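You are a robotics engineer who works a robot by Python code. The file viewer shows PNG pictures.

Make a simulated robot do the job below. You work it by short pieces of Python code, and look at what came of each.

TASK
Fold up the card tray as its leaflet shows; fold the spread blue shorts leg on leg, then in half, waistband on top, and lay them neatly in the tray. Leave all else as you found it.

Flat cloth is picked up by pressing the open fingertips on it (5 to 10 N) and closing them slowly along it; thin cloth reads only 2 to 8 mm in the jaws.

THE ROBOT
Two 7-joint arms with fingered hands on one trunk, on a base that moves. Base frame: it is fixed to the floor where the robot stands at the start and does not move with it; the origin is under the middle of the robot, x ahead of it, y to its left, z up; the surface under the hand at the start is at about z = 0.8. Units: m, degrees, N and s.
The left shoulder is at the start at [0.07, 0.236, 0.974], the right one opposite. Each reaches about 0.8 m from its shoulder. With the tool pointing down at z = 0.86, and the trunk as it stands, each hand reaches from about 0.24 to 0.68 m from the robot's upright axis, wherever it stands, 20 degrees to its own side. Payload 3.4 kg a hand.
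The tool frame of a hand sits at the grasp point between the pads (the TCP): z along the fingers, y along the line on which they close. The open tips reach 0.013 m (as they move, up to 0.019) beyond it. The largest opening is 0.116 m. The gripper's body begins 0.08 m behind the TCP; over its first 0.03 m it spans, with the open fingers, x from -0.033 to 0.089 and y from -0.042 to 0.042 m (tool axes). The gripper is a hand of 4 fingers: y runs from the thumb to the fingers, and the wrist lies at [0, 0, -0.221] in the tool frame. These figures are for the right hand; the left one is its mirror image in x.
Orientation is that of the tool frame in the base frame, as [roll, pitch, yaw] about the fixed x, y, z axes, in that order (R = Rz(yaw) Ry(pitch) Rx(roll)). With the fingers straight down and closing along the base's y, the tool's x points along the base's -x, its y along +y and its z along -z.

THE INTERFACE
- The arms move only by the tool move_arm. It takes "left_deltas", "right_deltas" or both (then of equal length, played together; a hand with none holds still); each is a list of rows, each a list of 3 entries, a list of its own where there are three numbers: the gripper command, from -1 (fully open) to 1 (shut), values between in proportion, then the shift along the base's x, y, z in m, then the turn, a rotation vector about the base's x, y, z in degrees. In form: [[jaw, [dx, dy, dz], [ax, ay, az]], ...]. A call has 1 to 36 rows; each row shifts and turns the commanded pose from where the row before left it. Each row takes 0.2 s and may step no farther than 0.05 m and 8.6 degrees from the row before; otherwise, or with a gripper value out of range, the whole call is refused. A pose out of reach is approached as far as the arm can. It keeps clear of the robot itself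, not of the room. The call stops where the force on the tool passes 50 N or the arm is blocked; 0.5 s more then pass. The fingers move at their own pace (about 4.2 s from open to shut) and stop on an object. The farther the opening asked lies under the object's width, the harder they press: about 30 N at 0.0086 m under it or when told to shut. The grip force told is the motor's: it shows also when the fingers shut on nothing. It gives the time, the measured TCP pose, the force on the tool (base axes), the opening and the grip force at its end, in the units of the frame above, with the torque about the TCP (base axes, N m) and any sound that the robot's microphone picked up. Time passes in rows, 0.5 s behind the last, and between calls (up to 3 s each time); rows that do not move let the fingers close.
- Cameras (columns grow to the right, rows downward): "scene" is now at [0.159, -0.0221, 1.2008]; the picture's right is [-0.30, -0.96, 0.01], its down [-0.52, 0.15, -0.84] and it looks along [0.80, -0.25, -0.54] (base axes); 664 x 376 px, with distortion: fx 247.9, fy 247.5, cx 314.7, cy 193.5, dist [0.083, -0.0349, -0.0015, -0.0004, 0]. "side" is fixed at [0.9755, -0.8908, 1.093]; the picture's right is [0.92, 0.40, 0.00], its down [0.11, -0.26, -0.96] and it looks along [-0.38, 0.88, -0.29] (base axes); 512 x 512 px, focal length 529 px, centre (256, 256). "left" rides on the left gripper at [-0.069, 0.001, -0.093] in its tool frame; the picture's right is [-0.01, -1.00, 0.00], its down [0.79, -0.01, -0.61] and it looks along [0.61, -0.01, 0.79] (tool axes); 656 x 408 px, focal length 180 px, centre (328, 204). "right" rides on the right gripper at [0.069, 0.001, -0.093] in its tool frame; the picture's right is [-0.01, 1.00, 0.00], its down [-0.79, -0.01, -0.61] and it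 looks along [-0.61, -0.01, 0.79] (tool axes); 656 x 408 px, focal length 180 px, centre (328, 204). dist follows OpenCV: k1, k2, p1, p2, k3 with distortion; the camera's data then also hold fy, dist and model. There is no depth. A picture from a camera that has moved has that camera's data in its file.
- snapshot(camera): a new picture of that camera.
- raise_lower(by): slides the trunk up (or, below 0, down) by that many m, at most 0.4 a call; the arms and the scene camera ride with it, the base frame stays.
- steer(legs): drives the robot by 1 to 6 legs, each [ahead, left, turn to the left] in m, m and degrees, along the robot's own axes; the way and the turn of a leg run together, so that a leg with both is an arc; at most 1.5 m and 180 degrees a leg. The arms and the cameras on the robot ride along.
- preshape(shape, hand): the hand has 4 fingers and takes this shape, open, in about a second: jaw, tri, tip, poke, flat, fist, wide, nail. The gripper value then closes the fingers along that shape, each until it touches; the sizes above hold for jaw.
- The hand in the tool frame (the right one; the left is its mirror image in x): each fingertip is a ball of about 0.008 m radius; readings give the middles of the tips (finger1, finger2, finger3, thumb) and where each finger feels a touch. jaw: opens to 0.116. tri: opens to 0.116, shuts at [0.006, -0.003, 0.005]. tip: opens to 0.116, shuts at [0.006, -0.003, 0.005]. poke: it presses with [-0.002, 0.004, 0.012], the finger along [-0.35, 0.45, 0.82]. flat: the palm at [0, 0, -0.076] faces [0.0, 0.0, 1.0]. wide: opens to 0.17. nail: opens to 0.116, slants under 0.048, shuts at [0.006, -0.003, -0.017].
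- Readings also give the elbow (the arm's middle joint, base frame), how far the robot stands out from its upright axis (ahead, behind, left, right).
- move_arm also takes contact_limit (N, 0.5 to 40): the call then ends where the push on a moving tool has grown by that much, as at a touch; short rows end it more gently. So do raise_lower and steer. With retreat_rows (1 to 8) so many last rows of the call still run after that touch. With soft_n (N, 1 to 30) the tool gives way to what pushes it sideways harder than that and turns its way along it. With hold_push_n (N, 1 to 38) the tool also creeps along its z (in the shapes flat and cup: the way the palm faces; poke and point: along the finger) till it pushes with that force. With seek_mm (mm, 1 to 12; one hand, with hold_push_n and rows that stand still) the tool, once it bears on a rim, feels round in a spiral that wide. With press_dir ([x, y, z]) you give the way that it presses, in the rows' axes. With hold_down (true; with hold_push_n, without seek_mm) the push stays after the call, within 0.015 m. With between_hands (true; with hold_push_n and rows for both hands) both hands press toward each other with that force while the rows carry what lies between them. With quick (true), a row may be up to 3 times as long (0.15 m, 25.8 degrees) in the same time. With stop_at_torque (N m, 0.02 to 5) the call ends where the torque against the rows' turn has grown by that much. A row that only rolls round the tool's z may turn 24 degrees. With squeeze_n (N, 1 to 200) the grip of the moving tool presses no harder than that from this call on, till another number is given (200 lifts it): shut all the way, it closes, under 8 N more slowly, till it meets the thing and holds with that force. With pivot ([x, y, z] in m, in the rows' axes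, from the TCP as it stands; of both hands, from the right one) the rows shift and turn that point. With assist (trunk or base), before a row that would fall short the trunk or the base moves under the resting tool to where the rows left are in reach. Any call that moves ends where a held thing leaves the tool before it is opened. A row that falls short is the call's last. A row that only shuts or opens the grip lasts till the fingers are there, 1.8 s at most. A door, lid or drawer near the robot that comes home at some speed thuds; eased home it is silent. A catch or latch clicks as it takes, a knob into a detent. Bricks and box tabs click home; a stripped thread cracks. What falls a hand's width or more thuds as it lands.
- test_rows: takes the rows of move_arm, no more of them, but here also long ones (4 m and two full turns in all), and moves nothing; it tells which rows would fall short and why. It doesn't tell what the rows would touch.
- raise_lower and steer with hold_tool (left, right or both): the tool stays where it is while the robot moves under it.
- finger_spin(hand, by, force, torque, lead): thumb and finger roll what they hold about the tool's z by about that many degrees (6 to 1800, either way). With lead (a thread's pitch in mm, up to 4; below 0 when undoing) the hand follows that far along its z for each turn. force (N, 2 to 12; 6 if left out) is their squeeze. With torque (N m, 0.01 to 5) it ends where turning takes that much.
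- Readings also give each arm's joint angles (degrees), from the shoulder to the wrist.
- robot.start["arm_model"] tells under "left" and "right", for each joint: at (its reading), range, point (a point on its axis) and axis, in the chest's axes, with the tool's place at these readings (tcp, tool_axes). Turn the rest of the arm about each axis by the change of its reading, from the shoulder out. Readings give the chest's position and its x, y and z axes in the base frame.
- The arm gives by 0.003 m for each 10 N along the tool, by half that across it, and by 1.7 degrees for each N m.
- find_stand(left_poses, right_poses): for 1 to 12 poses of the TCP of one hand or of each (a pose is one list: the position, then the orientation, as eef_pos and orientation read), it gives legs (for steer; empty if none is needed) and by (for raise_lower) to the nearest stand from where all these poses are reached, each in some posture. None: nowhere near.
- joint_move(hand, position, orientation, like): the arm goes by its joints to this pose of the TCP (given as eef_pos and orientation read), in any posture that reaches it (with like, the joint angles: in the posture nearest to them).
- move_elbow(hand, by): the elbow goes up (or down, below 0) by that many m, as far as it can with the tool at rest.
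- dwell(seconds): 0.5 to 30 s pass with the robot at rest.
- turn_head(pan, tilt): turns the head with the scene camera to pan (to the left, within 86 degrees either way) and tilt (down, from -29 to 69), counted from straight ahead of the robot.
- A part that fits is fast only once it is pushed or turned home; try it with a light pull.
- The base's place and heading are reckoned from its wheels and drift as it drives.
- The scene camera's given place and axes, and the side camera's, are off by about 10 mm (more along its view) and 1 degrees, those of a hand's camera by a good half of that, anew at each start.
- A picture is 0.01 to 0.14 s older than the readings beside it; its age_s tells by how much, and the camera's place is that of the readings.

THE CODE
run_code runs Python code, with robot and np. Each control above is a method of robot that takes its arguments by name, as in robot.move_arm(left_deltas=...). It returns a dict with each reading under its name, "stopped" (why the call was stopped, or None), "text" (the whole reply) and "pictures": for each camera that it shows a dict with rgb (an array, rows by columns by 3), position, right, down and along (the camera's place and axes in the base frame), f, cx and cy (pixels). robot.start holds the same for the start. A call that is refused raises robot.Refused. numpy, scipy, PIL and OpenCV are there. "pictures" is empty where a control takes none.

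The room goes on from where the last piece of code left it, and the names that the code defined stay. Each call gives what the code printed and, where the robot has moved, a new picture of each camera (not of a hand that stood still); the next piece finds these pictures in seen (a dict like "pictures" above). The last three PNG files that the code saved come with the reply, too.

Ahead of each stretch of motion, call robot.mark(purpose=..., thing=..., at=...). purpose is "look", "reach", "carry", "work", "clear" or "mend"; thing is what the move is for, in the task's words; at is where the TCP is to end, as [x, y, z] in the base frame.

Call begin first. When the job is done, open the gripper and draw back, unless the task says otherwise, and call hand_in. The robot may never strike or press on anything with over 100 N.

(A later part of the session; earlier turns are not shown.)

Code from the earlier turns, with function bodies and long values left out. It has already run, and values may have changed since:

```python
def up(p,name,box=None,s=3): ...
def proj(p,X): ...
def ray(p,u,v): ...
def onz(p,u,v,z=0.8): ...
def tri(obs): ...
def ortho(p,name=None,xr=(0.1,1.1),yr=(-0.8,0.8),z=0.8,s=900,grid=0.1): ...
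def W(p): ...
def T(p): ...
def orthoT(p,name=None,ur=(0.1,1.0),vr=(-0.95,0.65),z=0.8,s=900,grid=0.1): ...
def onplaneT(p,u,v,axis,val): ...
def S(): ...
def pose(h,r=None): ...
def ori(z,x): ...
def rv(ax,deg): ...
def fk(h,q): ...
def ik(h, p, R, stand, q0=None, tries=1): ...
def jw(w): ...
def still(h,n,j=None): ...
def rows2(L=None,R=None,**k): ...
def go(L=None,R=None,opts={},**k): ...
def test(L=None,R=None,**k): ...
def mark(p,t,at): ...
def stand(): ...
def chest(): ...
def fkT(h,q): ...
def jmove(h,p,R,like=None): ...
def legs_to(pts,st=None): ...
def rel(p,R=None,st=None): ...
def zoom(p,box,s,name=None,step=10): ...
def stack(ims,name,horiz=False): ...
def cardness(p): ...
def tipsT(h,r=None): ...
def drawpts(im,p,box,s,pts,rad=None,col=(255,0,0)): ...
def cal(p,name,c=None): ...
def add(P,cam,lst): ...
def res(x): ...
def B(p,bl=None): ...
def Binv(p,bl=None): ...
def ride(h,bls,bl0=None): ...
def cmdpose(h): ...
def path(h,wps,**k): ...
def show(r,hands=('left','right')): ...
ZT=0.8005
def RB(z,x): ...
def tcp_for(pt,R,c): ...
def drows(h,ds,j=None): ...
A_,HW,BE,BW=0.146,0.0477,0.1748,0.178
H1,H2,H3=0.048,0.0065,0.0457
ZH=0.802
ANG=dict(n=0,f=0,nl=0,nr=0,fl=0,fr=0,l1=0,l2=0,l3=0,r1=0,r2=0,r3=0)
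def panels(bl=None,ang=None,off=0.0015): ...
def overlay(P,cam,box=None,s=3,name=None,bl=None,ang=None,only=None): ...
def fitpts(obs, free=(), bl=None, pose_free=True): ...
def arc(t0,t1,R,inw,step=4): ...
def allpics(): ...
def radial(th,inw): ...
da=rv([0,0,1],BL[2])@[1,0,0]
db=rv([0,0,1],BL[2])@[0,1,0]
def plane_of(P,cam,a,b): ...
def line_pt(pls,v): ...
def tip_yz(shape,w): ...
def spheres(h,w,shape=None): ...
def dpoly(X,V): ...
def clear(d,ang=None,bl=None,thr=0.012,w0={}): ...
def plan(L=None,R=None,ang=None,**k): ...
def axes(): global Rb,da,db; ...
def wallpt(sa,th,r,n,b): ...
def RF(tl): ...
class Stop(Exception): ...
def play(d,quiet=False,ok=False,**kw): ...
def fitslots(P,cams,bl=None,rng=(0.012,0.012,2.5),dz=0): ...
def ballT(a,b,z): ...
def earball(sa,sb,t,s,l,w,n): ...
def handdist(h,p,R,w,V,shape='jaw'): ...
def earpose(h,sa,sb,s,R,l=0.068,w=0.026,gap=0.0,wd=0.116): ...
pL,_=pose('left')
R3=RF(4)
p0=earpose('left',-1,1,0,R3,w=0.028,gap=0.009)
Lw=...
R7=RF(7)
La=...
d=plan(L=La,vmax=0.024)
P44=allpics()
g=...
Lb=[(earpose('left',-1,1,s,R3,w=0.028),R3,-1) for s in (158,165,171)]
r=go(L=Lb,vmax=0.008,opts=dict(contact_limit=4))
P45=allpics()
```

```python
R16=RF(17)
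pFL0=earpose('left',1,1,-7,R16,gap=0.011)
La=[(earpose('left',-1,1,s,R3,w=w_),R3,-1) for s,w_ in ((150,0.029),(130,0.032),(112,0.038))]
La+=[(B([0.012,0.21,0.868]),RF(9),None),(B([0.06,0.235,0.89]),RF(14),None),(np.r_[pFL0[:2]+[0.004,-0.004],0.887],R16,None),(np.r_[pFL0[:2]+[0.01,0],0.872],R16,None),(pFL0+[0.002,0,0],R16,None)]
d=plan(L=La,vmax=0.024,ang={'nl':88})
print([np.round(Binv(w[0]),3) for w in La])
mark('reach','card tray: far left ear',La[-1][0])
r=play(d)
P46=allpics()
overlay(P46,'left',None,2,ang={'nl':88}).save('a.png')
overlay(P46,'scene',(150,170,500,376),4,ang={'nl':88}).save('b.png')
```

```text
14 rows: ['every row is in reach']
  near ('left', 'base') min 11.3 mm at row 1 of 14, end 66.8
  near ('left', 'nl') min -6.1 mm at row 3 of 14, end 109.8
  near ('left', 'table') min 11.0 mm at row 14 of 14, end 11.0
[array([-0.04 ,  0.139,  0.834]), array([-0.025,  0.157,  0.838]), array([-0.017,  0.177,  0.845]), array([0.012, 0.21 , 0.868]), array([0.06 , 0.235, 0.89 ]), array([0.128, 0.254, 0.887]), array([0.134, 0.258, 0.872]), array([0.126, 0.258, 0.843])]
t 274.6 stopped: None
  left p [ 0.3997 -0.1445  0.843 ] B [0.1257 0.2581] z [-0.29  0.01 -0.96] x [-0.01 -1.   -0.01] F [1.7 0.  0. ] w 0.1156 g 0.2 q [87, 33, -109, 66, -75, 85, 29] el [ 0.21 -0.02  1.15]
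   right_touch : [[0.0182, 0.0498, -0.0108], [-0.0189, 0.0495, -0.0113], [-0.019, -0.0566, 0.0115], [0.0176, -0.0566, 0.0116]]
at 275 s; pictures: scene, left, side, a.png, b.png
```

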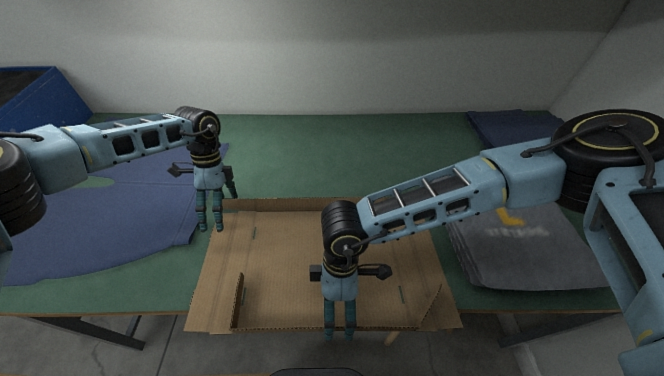

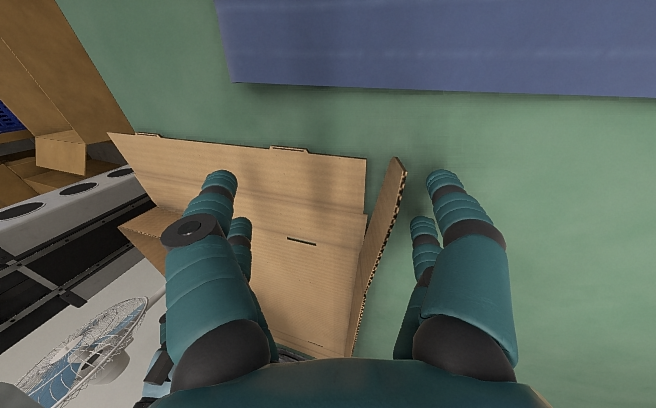

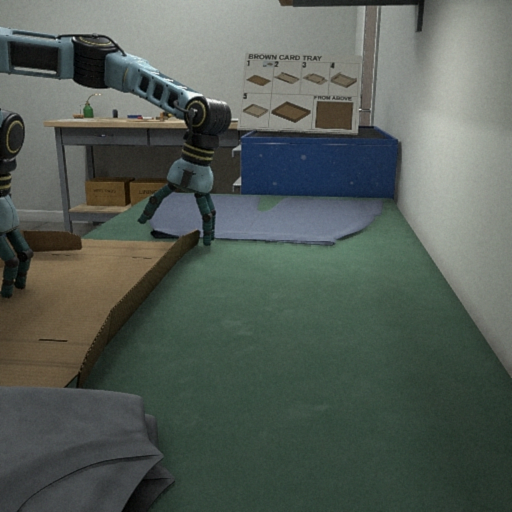

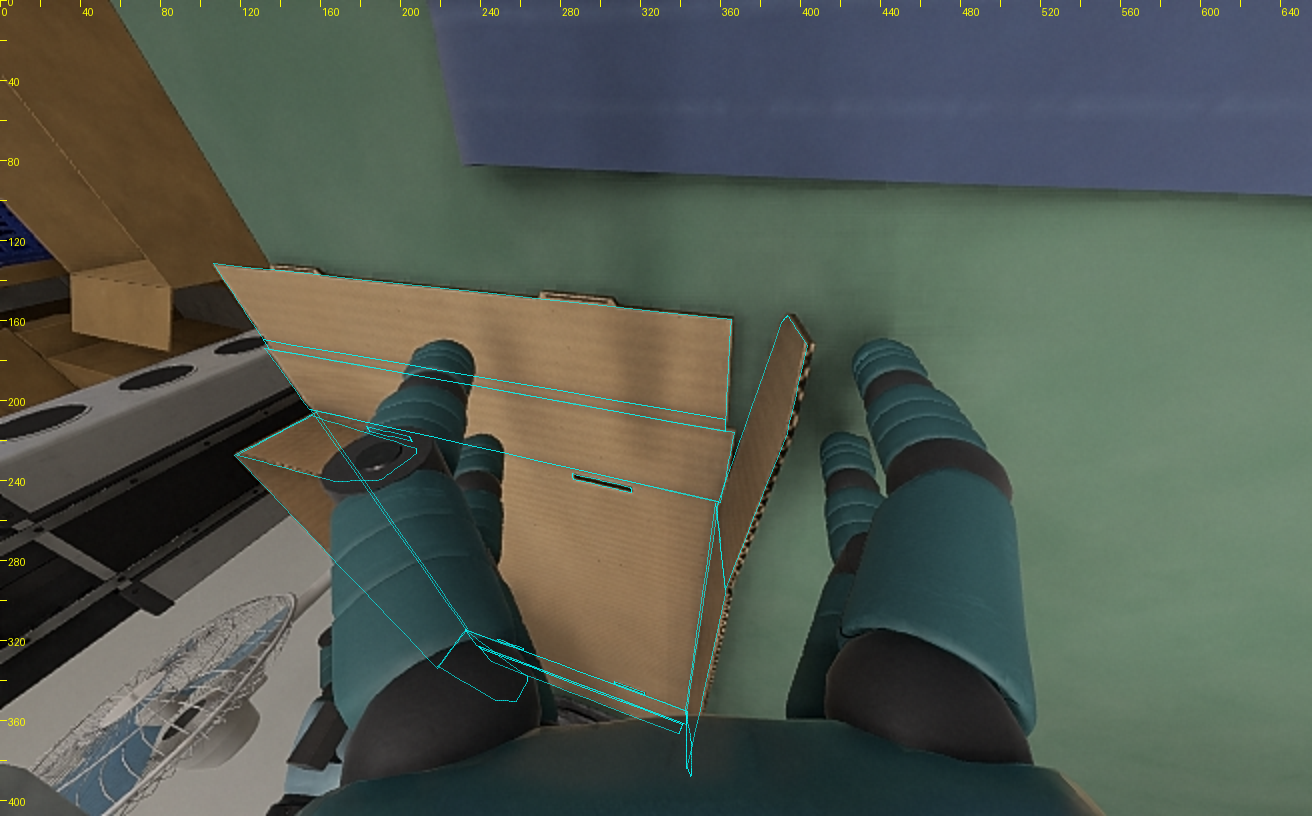

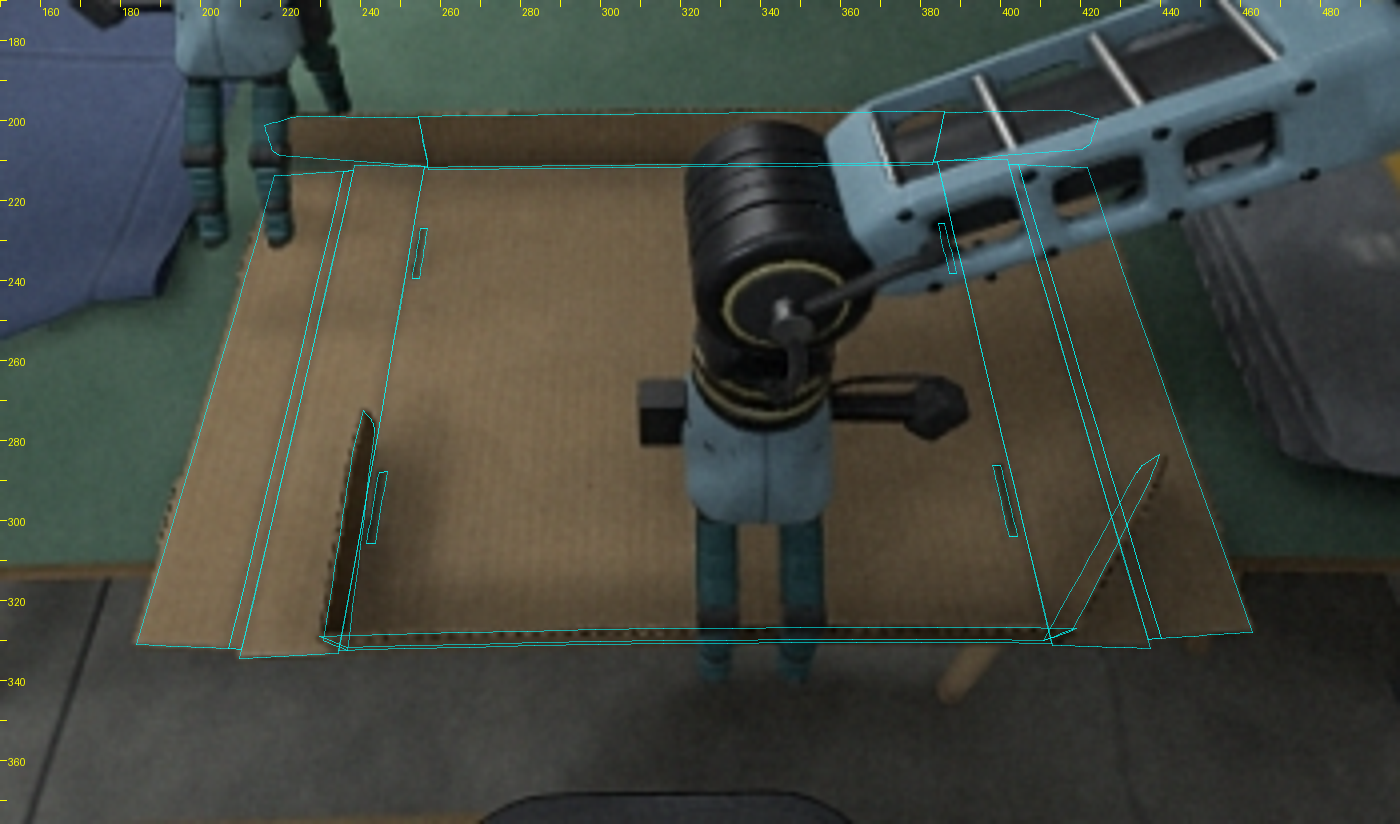

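```python
ANG['nl']=88;ANG['nr']=47
Lb=[(earpose('left',1,1,s,R16),R16,-1) for s in (0,15,30,45,60,75,90,105,118,131)]
d=plan(L=Lb,vmax=0.02)
mark('work','card tray: far left ear',Lb[-1][0])
r=play(d)
P47=allpics()
overlay(P47,'left',None,2,ang={'fl':131}).save('a.png')
p=cal(P46['left'],'left')
for uv in ((135,131),(100,75),(62,12)): X=onplaneT(p,*uv,2,ZT);print(np.round(X,4),np.round(Binv(X),4))
def RE(sb,tau,pit=0,xs=1):
    R=RB([0,0,-1],[xs,0,0]);return rv(db,pit)@rv(da,-sb*tau)@R
def flappt(sb,t1,phi,r,n,a,share=0.5):
    d=lambda t:np.array([-np.cos(np.radians(t)),np.sin(np.radians(t))]);nr=lambda t:np.array([-np.sin(np.radians(t)),-np.cos(np.radians(t))])
    q=H1*d(t1)+H2*d(t1+phi*share)+r*d(t1+phi)+n*nr(t1+phi);return B([a,sb*(BW-q[0]),ZH+q[1]])
print(np.round(RE(1,40,20),2))
for xs in (1,-1):
    for (t1,phi,tau,pit) in ((0,0,40,0),(45,0,30,15),(90,0,15,25),(90,90,15,25)):
        R_=RE(1,tau,pit,xs);c=np.array([xs*0.019,-xs*0.0274,0.0045]);p=tcp_for(flappt(1,t1,phi,0.036,0.01,-0.124),R_,c)
        print(xs,t1,phi,np.round(Binv(p),3),ik('left',p,R_,stand(),q0=[90,60,-115,130,-105,70,70+xs*80]))
```

```text
11 rows: ['every row is in reach']
  near ('left', 'fl') min -7.7 mm at row 2 of 11, end 48.2
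t 277.3 stopped: None
  left p [ 0.3085 -0.2468  0.8645] B [0.0343 0.1559] z [-0.29 -0.   -0.96] x [ 0. -1.  0.] F [ 1.3  0.2 -0.3] w 0.1156 g 0.0 q [90, 36, -109, 95, -76, 81, 56] el [ 0.2  -0.01  1.17]
   left_touch : [None, None, [0.0234, -0.0721, 0.0032], None]
   right_touch : [[0.0196, 0.0501, -0.0108], [-0.0193, 0.0496, -0.011], [-0.0186, -0.056, 0.0122], [0.0165, -0.0567, 0.0126]]
[ 0.1751 -0.1218  0.8005] [-0.0989  0.2812  0.8005]
[ 0.1738 -0.0743  0.8005] [-0.1001  0.3286  0.8005]
[ 0.1742 -0.0354  0.8005] [-0.0996  0.3676  0.8005]
[[ 0.94  0.22 -0.26]
 [ 0.   -0.77 -0.64]
 [-0.34  0.6  -0.72]]
1 0 0 [-0.143  0.25   0.813] (np.float64(0.0), array([  87.,  103., -134.,  132.,  -74.,   41.,   94.]), array([-0.077,  0.123,  1.162]), array([ 0.131, -0.01 ,  0.983]))
1 45 0 [-0.138  0.228  0.881] (np.float64(0.0), array([  90.,   94., -117.,  139.,  -76.,   63.,  128.]), array([-0.029,  0.126,  1.167]), array([ 0.186, -0.065,  1.066]))
1 90 0 [-0.136  0.163  0.911] (np.float64(0.0), array([  91.,   65., -108.,  135.,  -72.,   72.,  157.]), array([0.108, 0.088, 1.175]), array([ 0.228, -0.183,  1.105]))
1 90 90 [-0.136  0.112  0.883] (np.float64(0.0), array([  85.,   52., -107.,  131.,  -77.,   67.,  165.]), array([0.155, 0.051, 1.157]), array([ 0.228, -0.233,  1.077]))
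-1 0 0 [-0.143  0.25   0.813] (np.float64(0.0), array([  89.,  104., -135.,  132.,  -74.,   42.,  -86.]), array([-0.079,  0.122,  1.16 ]), array([ 0.131, -0.01 ,  0.983]))
-1 45 0 [-0.138  0.228  0.881] (np.float64(0.0), array([  90.,   94., -117.,  139.,  -76.,   63.,  -52.]), array([-0.029,  0.126,  1.167]), array([ 0.186, -0.065,  1.066]))
-1 90 0 [-0.136  0.163  0.911] (np.float64(0.0), array([  90.,   65., -107.,  135.,  -72.,   73.,  -23.]), array([0.107, 0.089, 1.173]), array([ 0.228, -0.183,  1.105]))
-1 90 90 [-0.136  0.112  0.883] (np.float64(0.0), array([  84.,   52., -106.,  131.,  -77.,   67.,  -15.]), array([0.154, 0.052, 1.154]), array([ 0.228, -0.233,  1.077]))
at 277 s; pictures: scene, left, side, a.png
```

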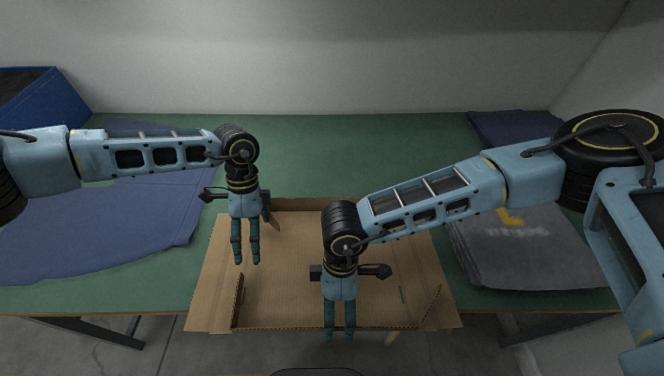

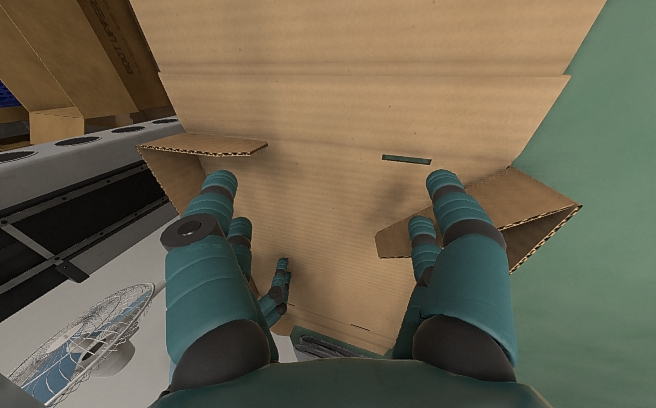

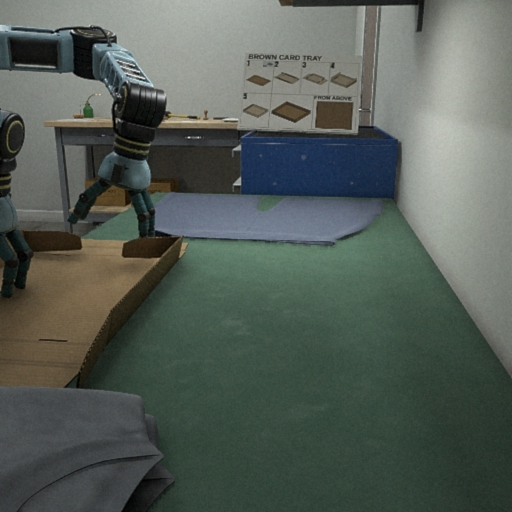

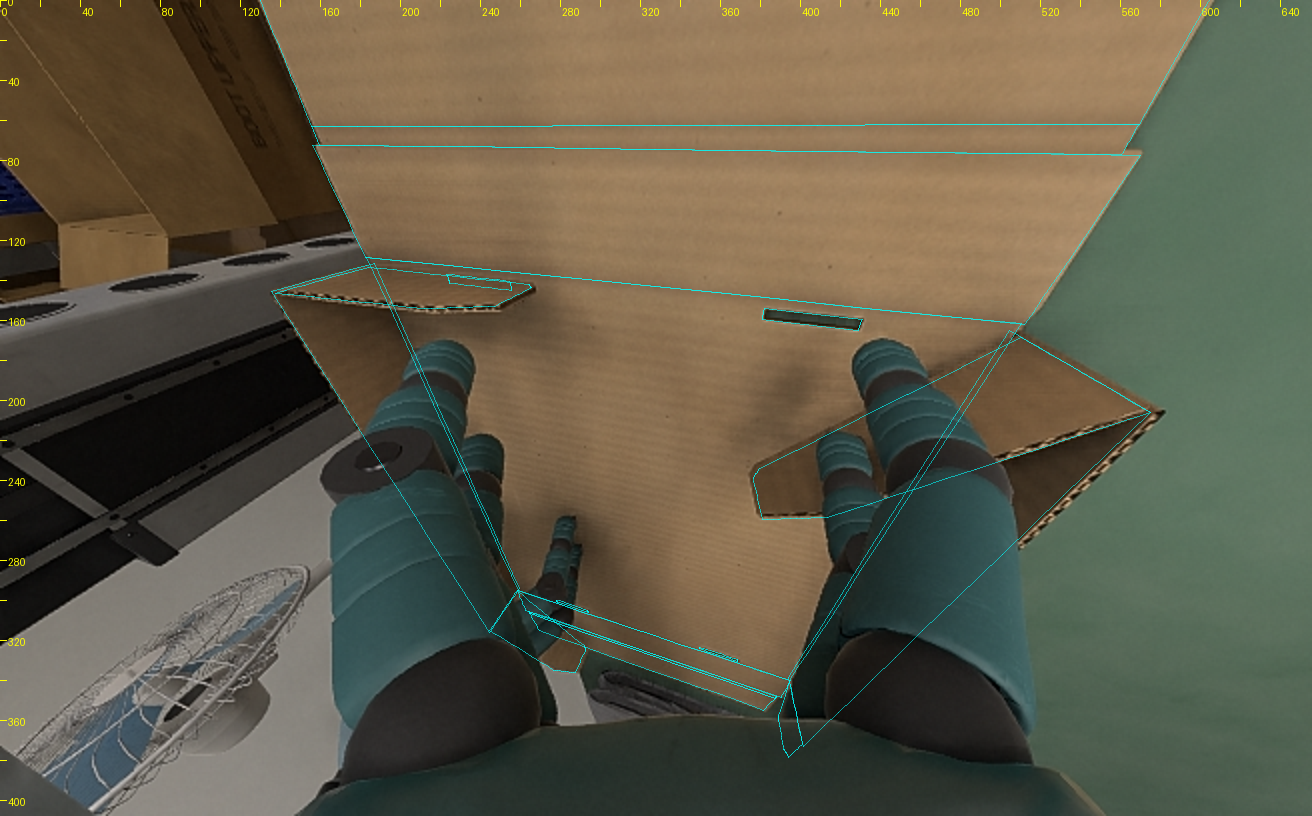

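```python
WF=0.04
def cflap(h,sb,xs,pair,fx,w):
    # ball centre in the tool frame; pair +1 = outer, -1 = inner; fx +1 = far finger
    y,z=tip_yz('jaw',w);return np.array([xs*fx*0.019,-xs*sb*pair*y,z])
def flappose(h,sb,xs,t1,phi,R,r=0.036,a=-0.122,gap=0.0,w=WF,pair=1,fx=1,share=0.5):
    e='l' if sb>0 else 'r';V=panels(None,{e+'1':t1,e+'2':phi*share,e+'3':phi*(1-share)},0)[e+'3'];c=cflap(h,sb,xs,pair,fx,w);n=0.035
    sp=spheres(h,w,'jaw');m=np.sign(sp[:,1])==np.sign(c[1]);sp=sp[m&(sp[:,2]>-0.085)]
    for _ in range(14):
        p=tcp_for(flappt(sb,t1,phi,r,n,a,share),R,c);n-=(dpoly(p+sp[:,:3]@R.T,V)-sp[:,3]-0.0015).min()-gap
    return p,n
Rh=RE(1,42,0,1);ch=cflap('left',1,1,1,1,WF)
ph,n_=flappose('left',1,1,0,0,Rh,r=0.034);print(np.round(Binv(ph),4),n_)
J=jw(WF)
La=[(earpose('left',1,1,s,R16,w=w_),R16,-1) for s,w_ in ((112,0.029),(95,0.036))]
La+=[(B([0.025,0.225,0.895]),RF(14),J),(B([-0.07,0.275,0.89]),rv([0,0,1],-40)@RE(1,22,6,1),J),(tcp_for(flappt(1,0,0,0.068,-0.03,-0.122),Rh,ch),Rh,J),(tcp_for(flappt(1,0,0,0.066,0.004,-0.122),Rh,ch),Rh,J)]
d=plan(L=La,vmax=0.025,wmax=7.5,ang={'fl':66})
print([np.round(Binv(w[0]),3) for w in La])
```

```text
[-0.141   0.2491  0.8095] 0.01417611298474213
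19 rows: ['every row is in reach']
  near ('left', 'fl') min -8.8 mm at row 2 of 19, end 168.4
  near ('left', 'l3') min 11.7 mm at row 19 of 19, end 11.7
  near ('left', 'table') min -10.0 mm at row 19 of 19, end -10.0
[array([0.027, 0.177, 0.87 ]), array([0.026, 0.197, 0.877]), array([0.025, 0.225, 0.895]), array([-0.07 ,  0.275,  0.89 ]), array([-0.141,  0.283,  0.854]), array([-0.141,  0.281,  0.82 ])]
at 277 s; pictures: scene, side
```

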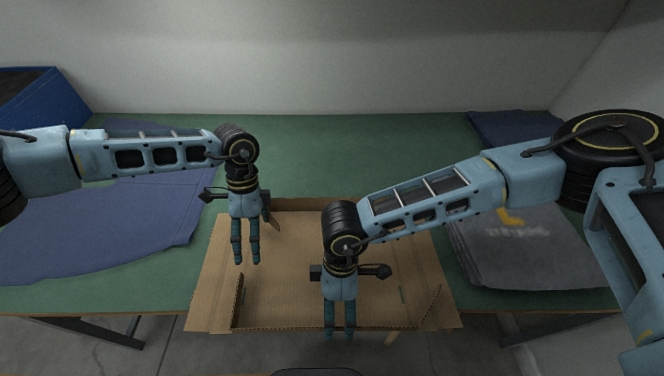

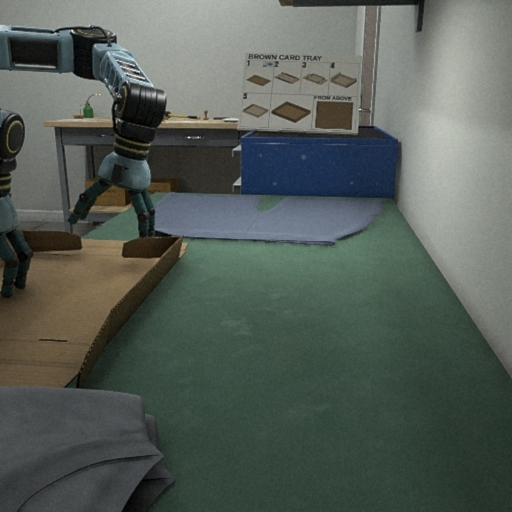

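```python
La=La[:-2]+[(tcp_for(flappt(1,0,0,0.066,-0.02,-0.122),Rh,ch),Rh,J)]
d=plan(L=La,vmax=0.025,wmax=7.0,ang={'fl':66})
mark('reach','card tray: left end wall',La[-1][0])
r=play(d)
ANG['fl']=66
P48=allpics()
overlay(P48,'left',None,2).save('a.png')
overlay(P48,'scene',(150,170,500,376),4).save('b.png')
print(np.round(Binv(tipsT('left')),4))
```

```text
19 rows: ['every row is in reach']
  near ('left', 'fl') min -8.2 mm at row 2 of 19, end 170.2
t 281.6 stopped: None
  left p [ 0.1325 -0.121   0.8438] B [-0.1415  0.282 ] z [ 0.01 -0.67 -0.75] x [1.   0.01 0.  ] F [ 0.5 -1.9  0.3] w 0.0405 g 0.1 q [89, 111, -126, 130, -67, 53, 87] el [-0.12  0.11  1.16]
   right_touch : [[0.0186, 0.0502, -0.0112], [-0.0192, 0.0502, -0.0111], [-0.0193, -0.0574, 0.0124], [0.0171, -0.0572, 0.0111]]
[[-0.1606  0.2579  0.8586]
 [-0.1229  0.2569  0.8593]
 [-0.1225  0.2998  0.8218]
 [-0.1603  0.3002  0.8223]]
at 282 s; pictures: scene, left, side, a.png, b.png
```

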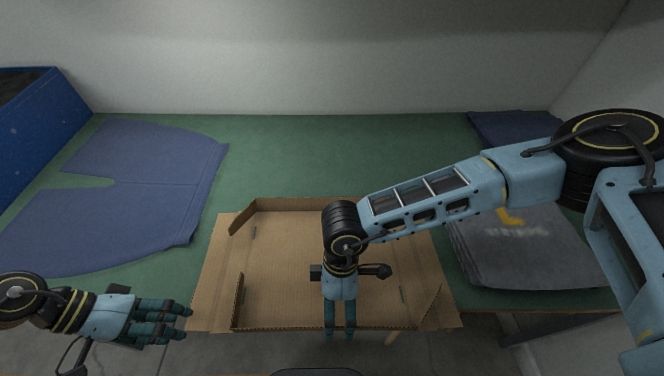

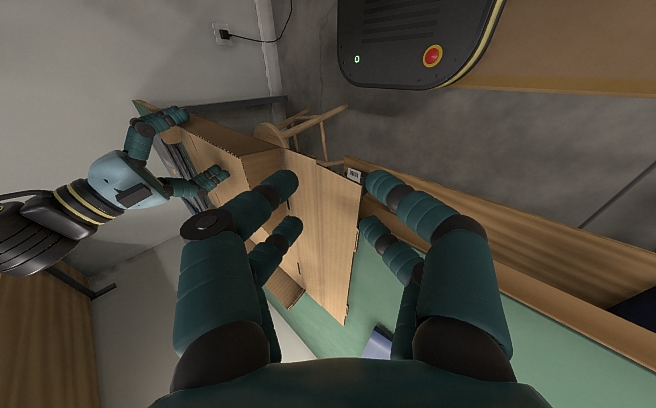

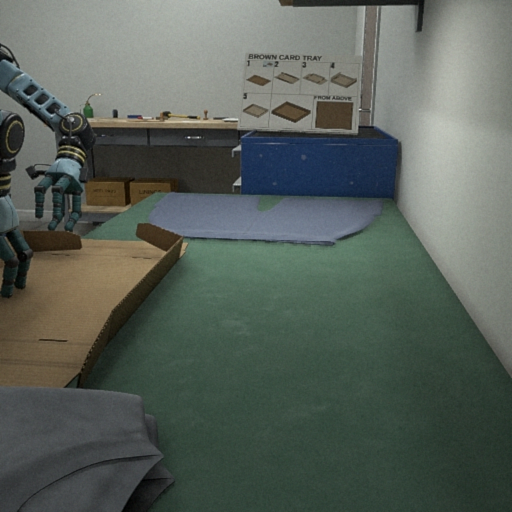

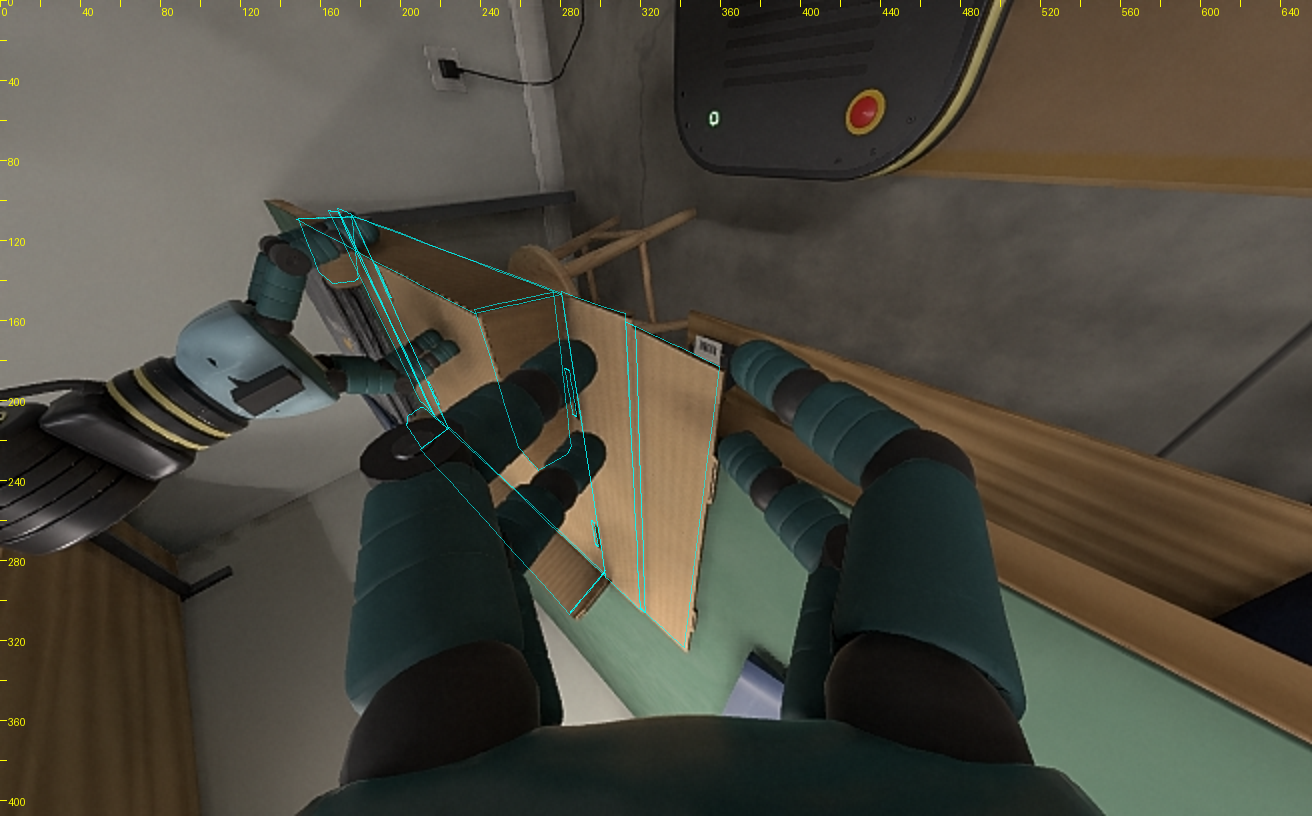

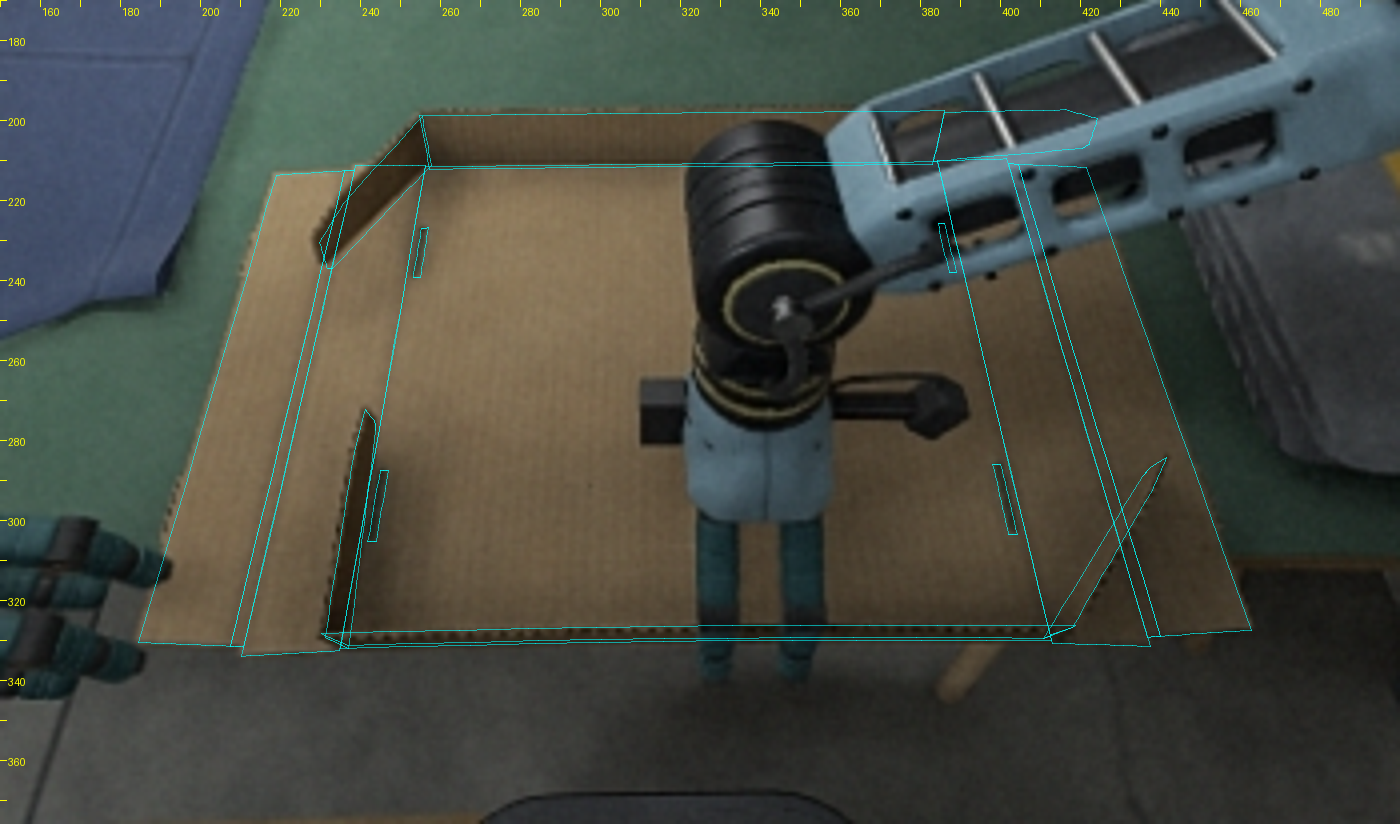

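```python
p=cal(P48['left'],'left')
for uv in ((510,300),(600,346),(650,372),(366,216)): X=onplaneT(p,*uv,2,ZT-0.001);print(np.round(X,4),np.round(Binv(X),4))
aF=-0.120
Lk=[(tcp_for(flappt(1,0,0,0.063,0.008,aF),Rh,ch),Rh,J),(tcp_for(flappt(1,0,0,0.052,0.017,aF),Rh,ch),Rh,J),(flappose('left',1,1,0,0,Rh,r=0.034,a=aF,gap=0.003)[0],Rh,J)]
Lm=[]
for t1,ph_,tau,pit in ((8,4,42,0),(18,8,40,3),(30,9,37,8),(42,9,33,13),(54,9,29,18),(66,9,25,22),(78,9,22,25),(88,10,20,27)):
    R_=RE(1,tau,pit,1);p_,n_=flappose('left',1,1,t1,ph_,R_,r=0.034,a=aF);Lm.append((p_,R_,J));print(t1,np.round(Binv(p_),3),round(n_,4))
d=plan(L=Lk+Lm,vmax=0.014)
```

```text
[ 0.1749 -0.012   0.7995] [-0.0989  0.391   0.7995]
[0.1739 0.0236 0.7995] [-0.0998  0.4266  0.7995]
[0.1737 0.0388 0.7995] [-0.0999  0.4417  0.7995]
[ 0.166  -0.1166  0.7995] [-0.108   0.2864  0.7995]
8 [-0.139  0.25   0.828] 0.0107
18 [-0.138  0.246  0.848] 0.009
30 [-0.136  0.238  0.867] 0.009
42 [-0.134  0.226  0.882] 0.009
54 [-0.133  0.211  0.895] 0.009
66 [-0.132  0.194  0.904] 0.009
78 [-0.131  0.176  0.91 ] 0.009
88 [-0.131  0.159  0.912] 0.009
18 rows: ['every row is in reach']
  near ('left', 'l1') min 10.6 mm at row 5 of 18, end 80.4
  near ('left', 'l2') min 10.1 mm at row 5 of 18, end 90.0
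  near ('left', 'l3') min -8.9 mm at row 7 of 18, end 92.9
  near ('left', 'table') min -23.5 mm at row 5 of 18, end 83.4
at 282 s; pictures: scene, side
```

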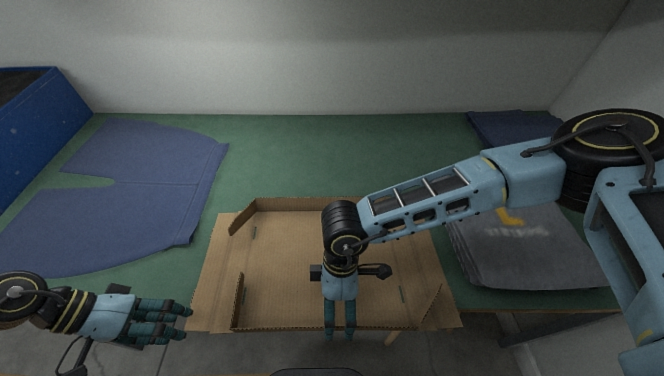

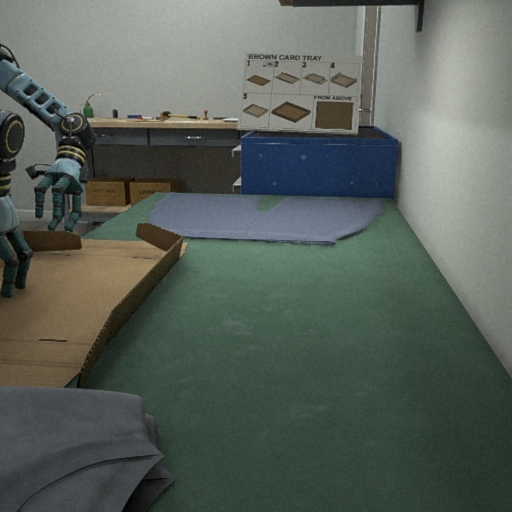

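```python
mark('reach','card tray: left end wall',Lk[-1][0])
r=go(L=Lk,vmax=0.009)
assert np.linalg.norm(r['left_wrist_force'])<5
mark('work','card tray: left end wall',Lm[4][0])
r=go(L=Lm[:5],vmax=0.011)
P49=allpics()
print(np.round(T(r['right_wrist_force']),1))
overlay(P49,'left',None,2,ang={'l1':52,'l2':4,'l3':4}).save('a.png')
overlay(P49,'scene',(150,170,500,376),4,ang={'l1':52,'l2':4,'l3':4}).save('b.png')
```

```text
t 283.7 stopped: None
  left p [ 0.1355 -0.1546  0.806 ] B [-0.1385  0.2484] z [-0.   -0.67 -0.74] x [ 1.    0.   -0.01] F [ 0.  -1.7  0.3] w 0.0405 g 0.2 q [76, 98, -124, 128, -65, 38, 87] el [-0.06  0.12  1.16]
   right_touch : [[0.0195, 0.0504, -0.0111], [-0.0187, 0.0497, -0.0102], [-0.0184, -0.057, 0.0122], [0.0173, -0.0569, 0.0121]]
t 286.5 stopped: None
  left p [ 0.1408 -0.1917  0.894 ] B [-0.1333  0.2113] z [-0.27 -0.48 -0.83] x [ 0.95  0.   -0.31] F [ 0.6  0.9 -2.5] w 0.0401 g 0.0 q [81, 88, -104, 137, -73, 66, 133] el [-0.    0.12  1.16]
   left_touch : [None, None, [0.0183, -0.0212, 0.0044], None]
   right_touch : [[0.0194, 0.0499, -0.0119], [-0.0186, 0.0501, -0.0113], [-0.0195, -0.057, 0.0113], [0.0162, -0.0571, 0.0118]]
[-5.7 -4.9 24.3]
at 287 s; pictures: scene, left, side, a.png, b.png
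```

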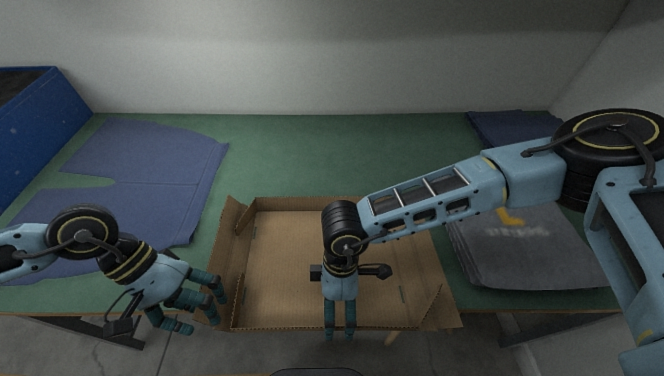

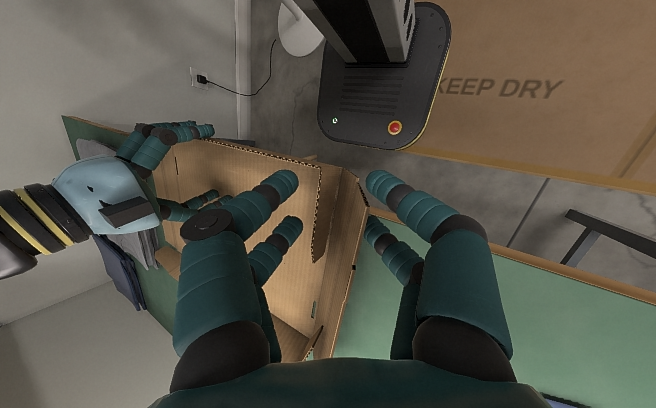

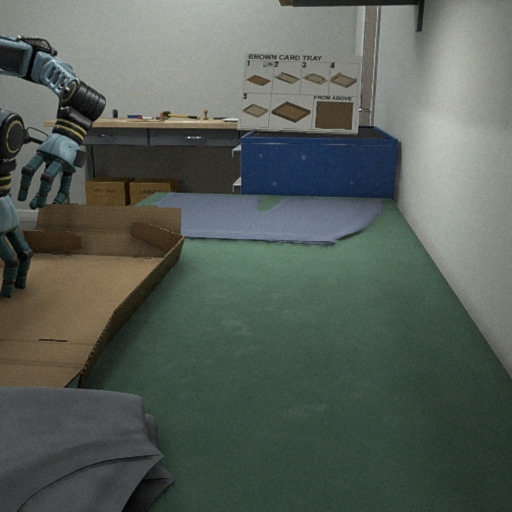

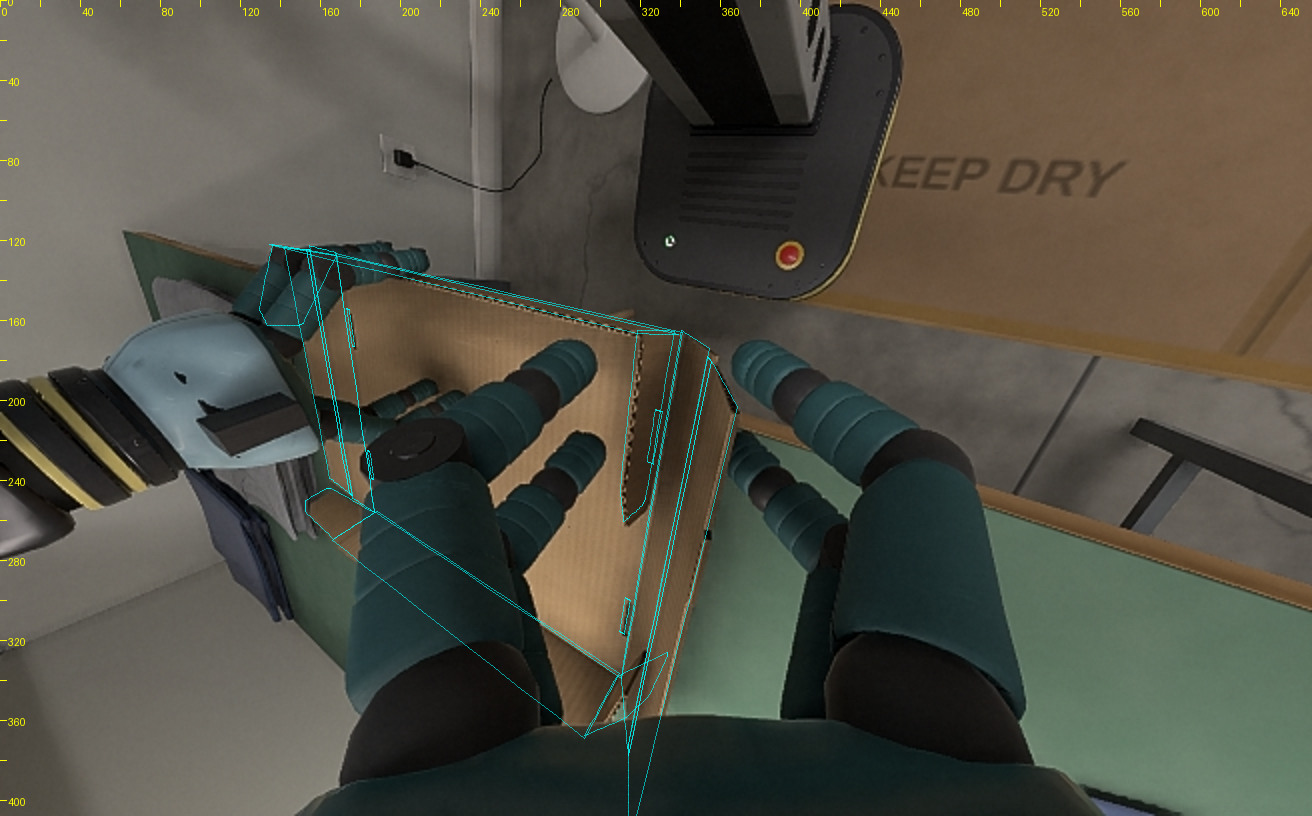

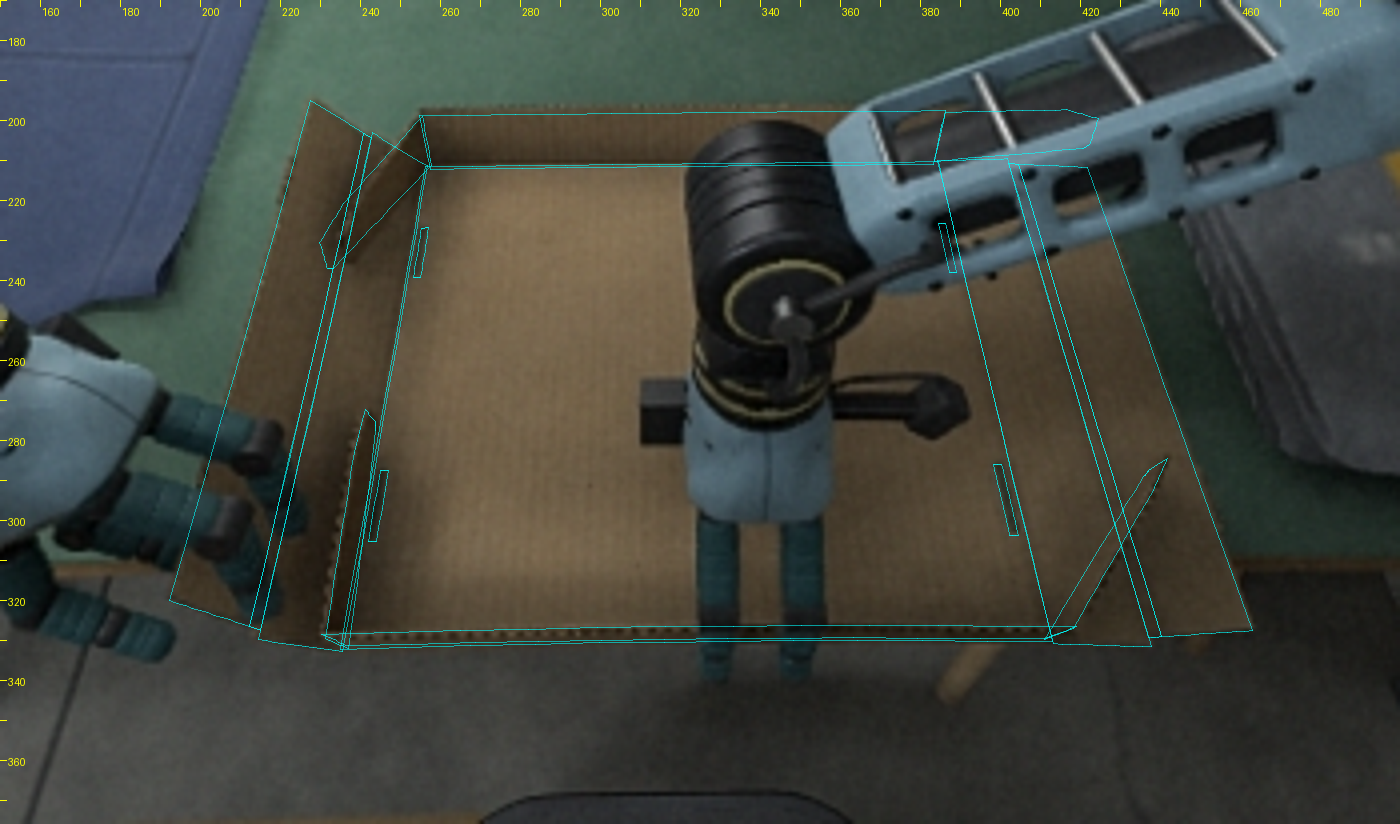

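```python
Lm2=[]
for t1,ph_,tau,pit in ((66,9,25,22),(78,9,22,25),(88,10,20,27),(91,22,20,28),(91,35,19,28),(91,48,18,28)):
    R_=RE(1,tau,pit,1);p_,n_=flappose('left',1,1,t1,ph_,R_,r=0.034,a=aF,gap=-0.001);Lm2.append((p_,R_,J))
d=plan(L=Lm2,vmax=0.011)
n=len(d['left_deltas']);d['right_deltas']=drows('right',[da*0.001]*2+[np.zeros(3)]*(n-2),jw(0.0862))
mark('work','card tray: left end wall',Lm2[-1][0])
r=play(d)
P50=allpics()
A50={'l1':90,'l2':22,'l3':22,'fl':92,'n':88}
overlay(P50,'left',(160,80,500,380),4,ang=A50).save('a.png')
overlay(P50,'scene',(150,170,500,376),4,ang=A50).save('b.png')
zoom(cal(P50['side'],'side'),(0,180,220,290),6,'c.png')
```

```text
10 rows: ['every row is in reach']
t 289.2 stopped: None
  left p [ 0.1444 -0.2716  0.9055] B [-0.1298  0.1314] z [-0.45 -0.3  -0.84] x [ 0.88  0.   -0.47] F [2.2 6.5 5.1] w 0.0415 g 0.1 q [83, 59, -100, 130, -71, 73, 159] el [0.13 0.07 1.15]
  right p [ 0.1722 -0.4289  0.8277] B [-0.1023 -0.0259] z [-0.23 -0.   -0.97] x [ 0. -1.  0.] F [-5.9 -4.7 23.9] w 0.0847 g 1.7 q [90, 24, -116, 118, -88, 66, 91] el [ 0.23 -0.71  1.16]
   left_touch : [None, None, [0.0228, -0.0327, 0.0122], None]
   right_touch : [[0.0194, 0.0472, -0.0106], [-0.0194, 0.0483, -0.0112], [-0.0189, -0.0501, 0.0133], [0.0165, -0.055, 0.0124]]
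at 289 s; pictures: scene, right, left, side, a.png, b.png, c.png
```

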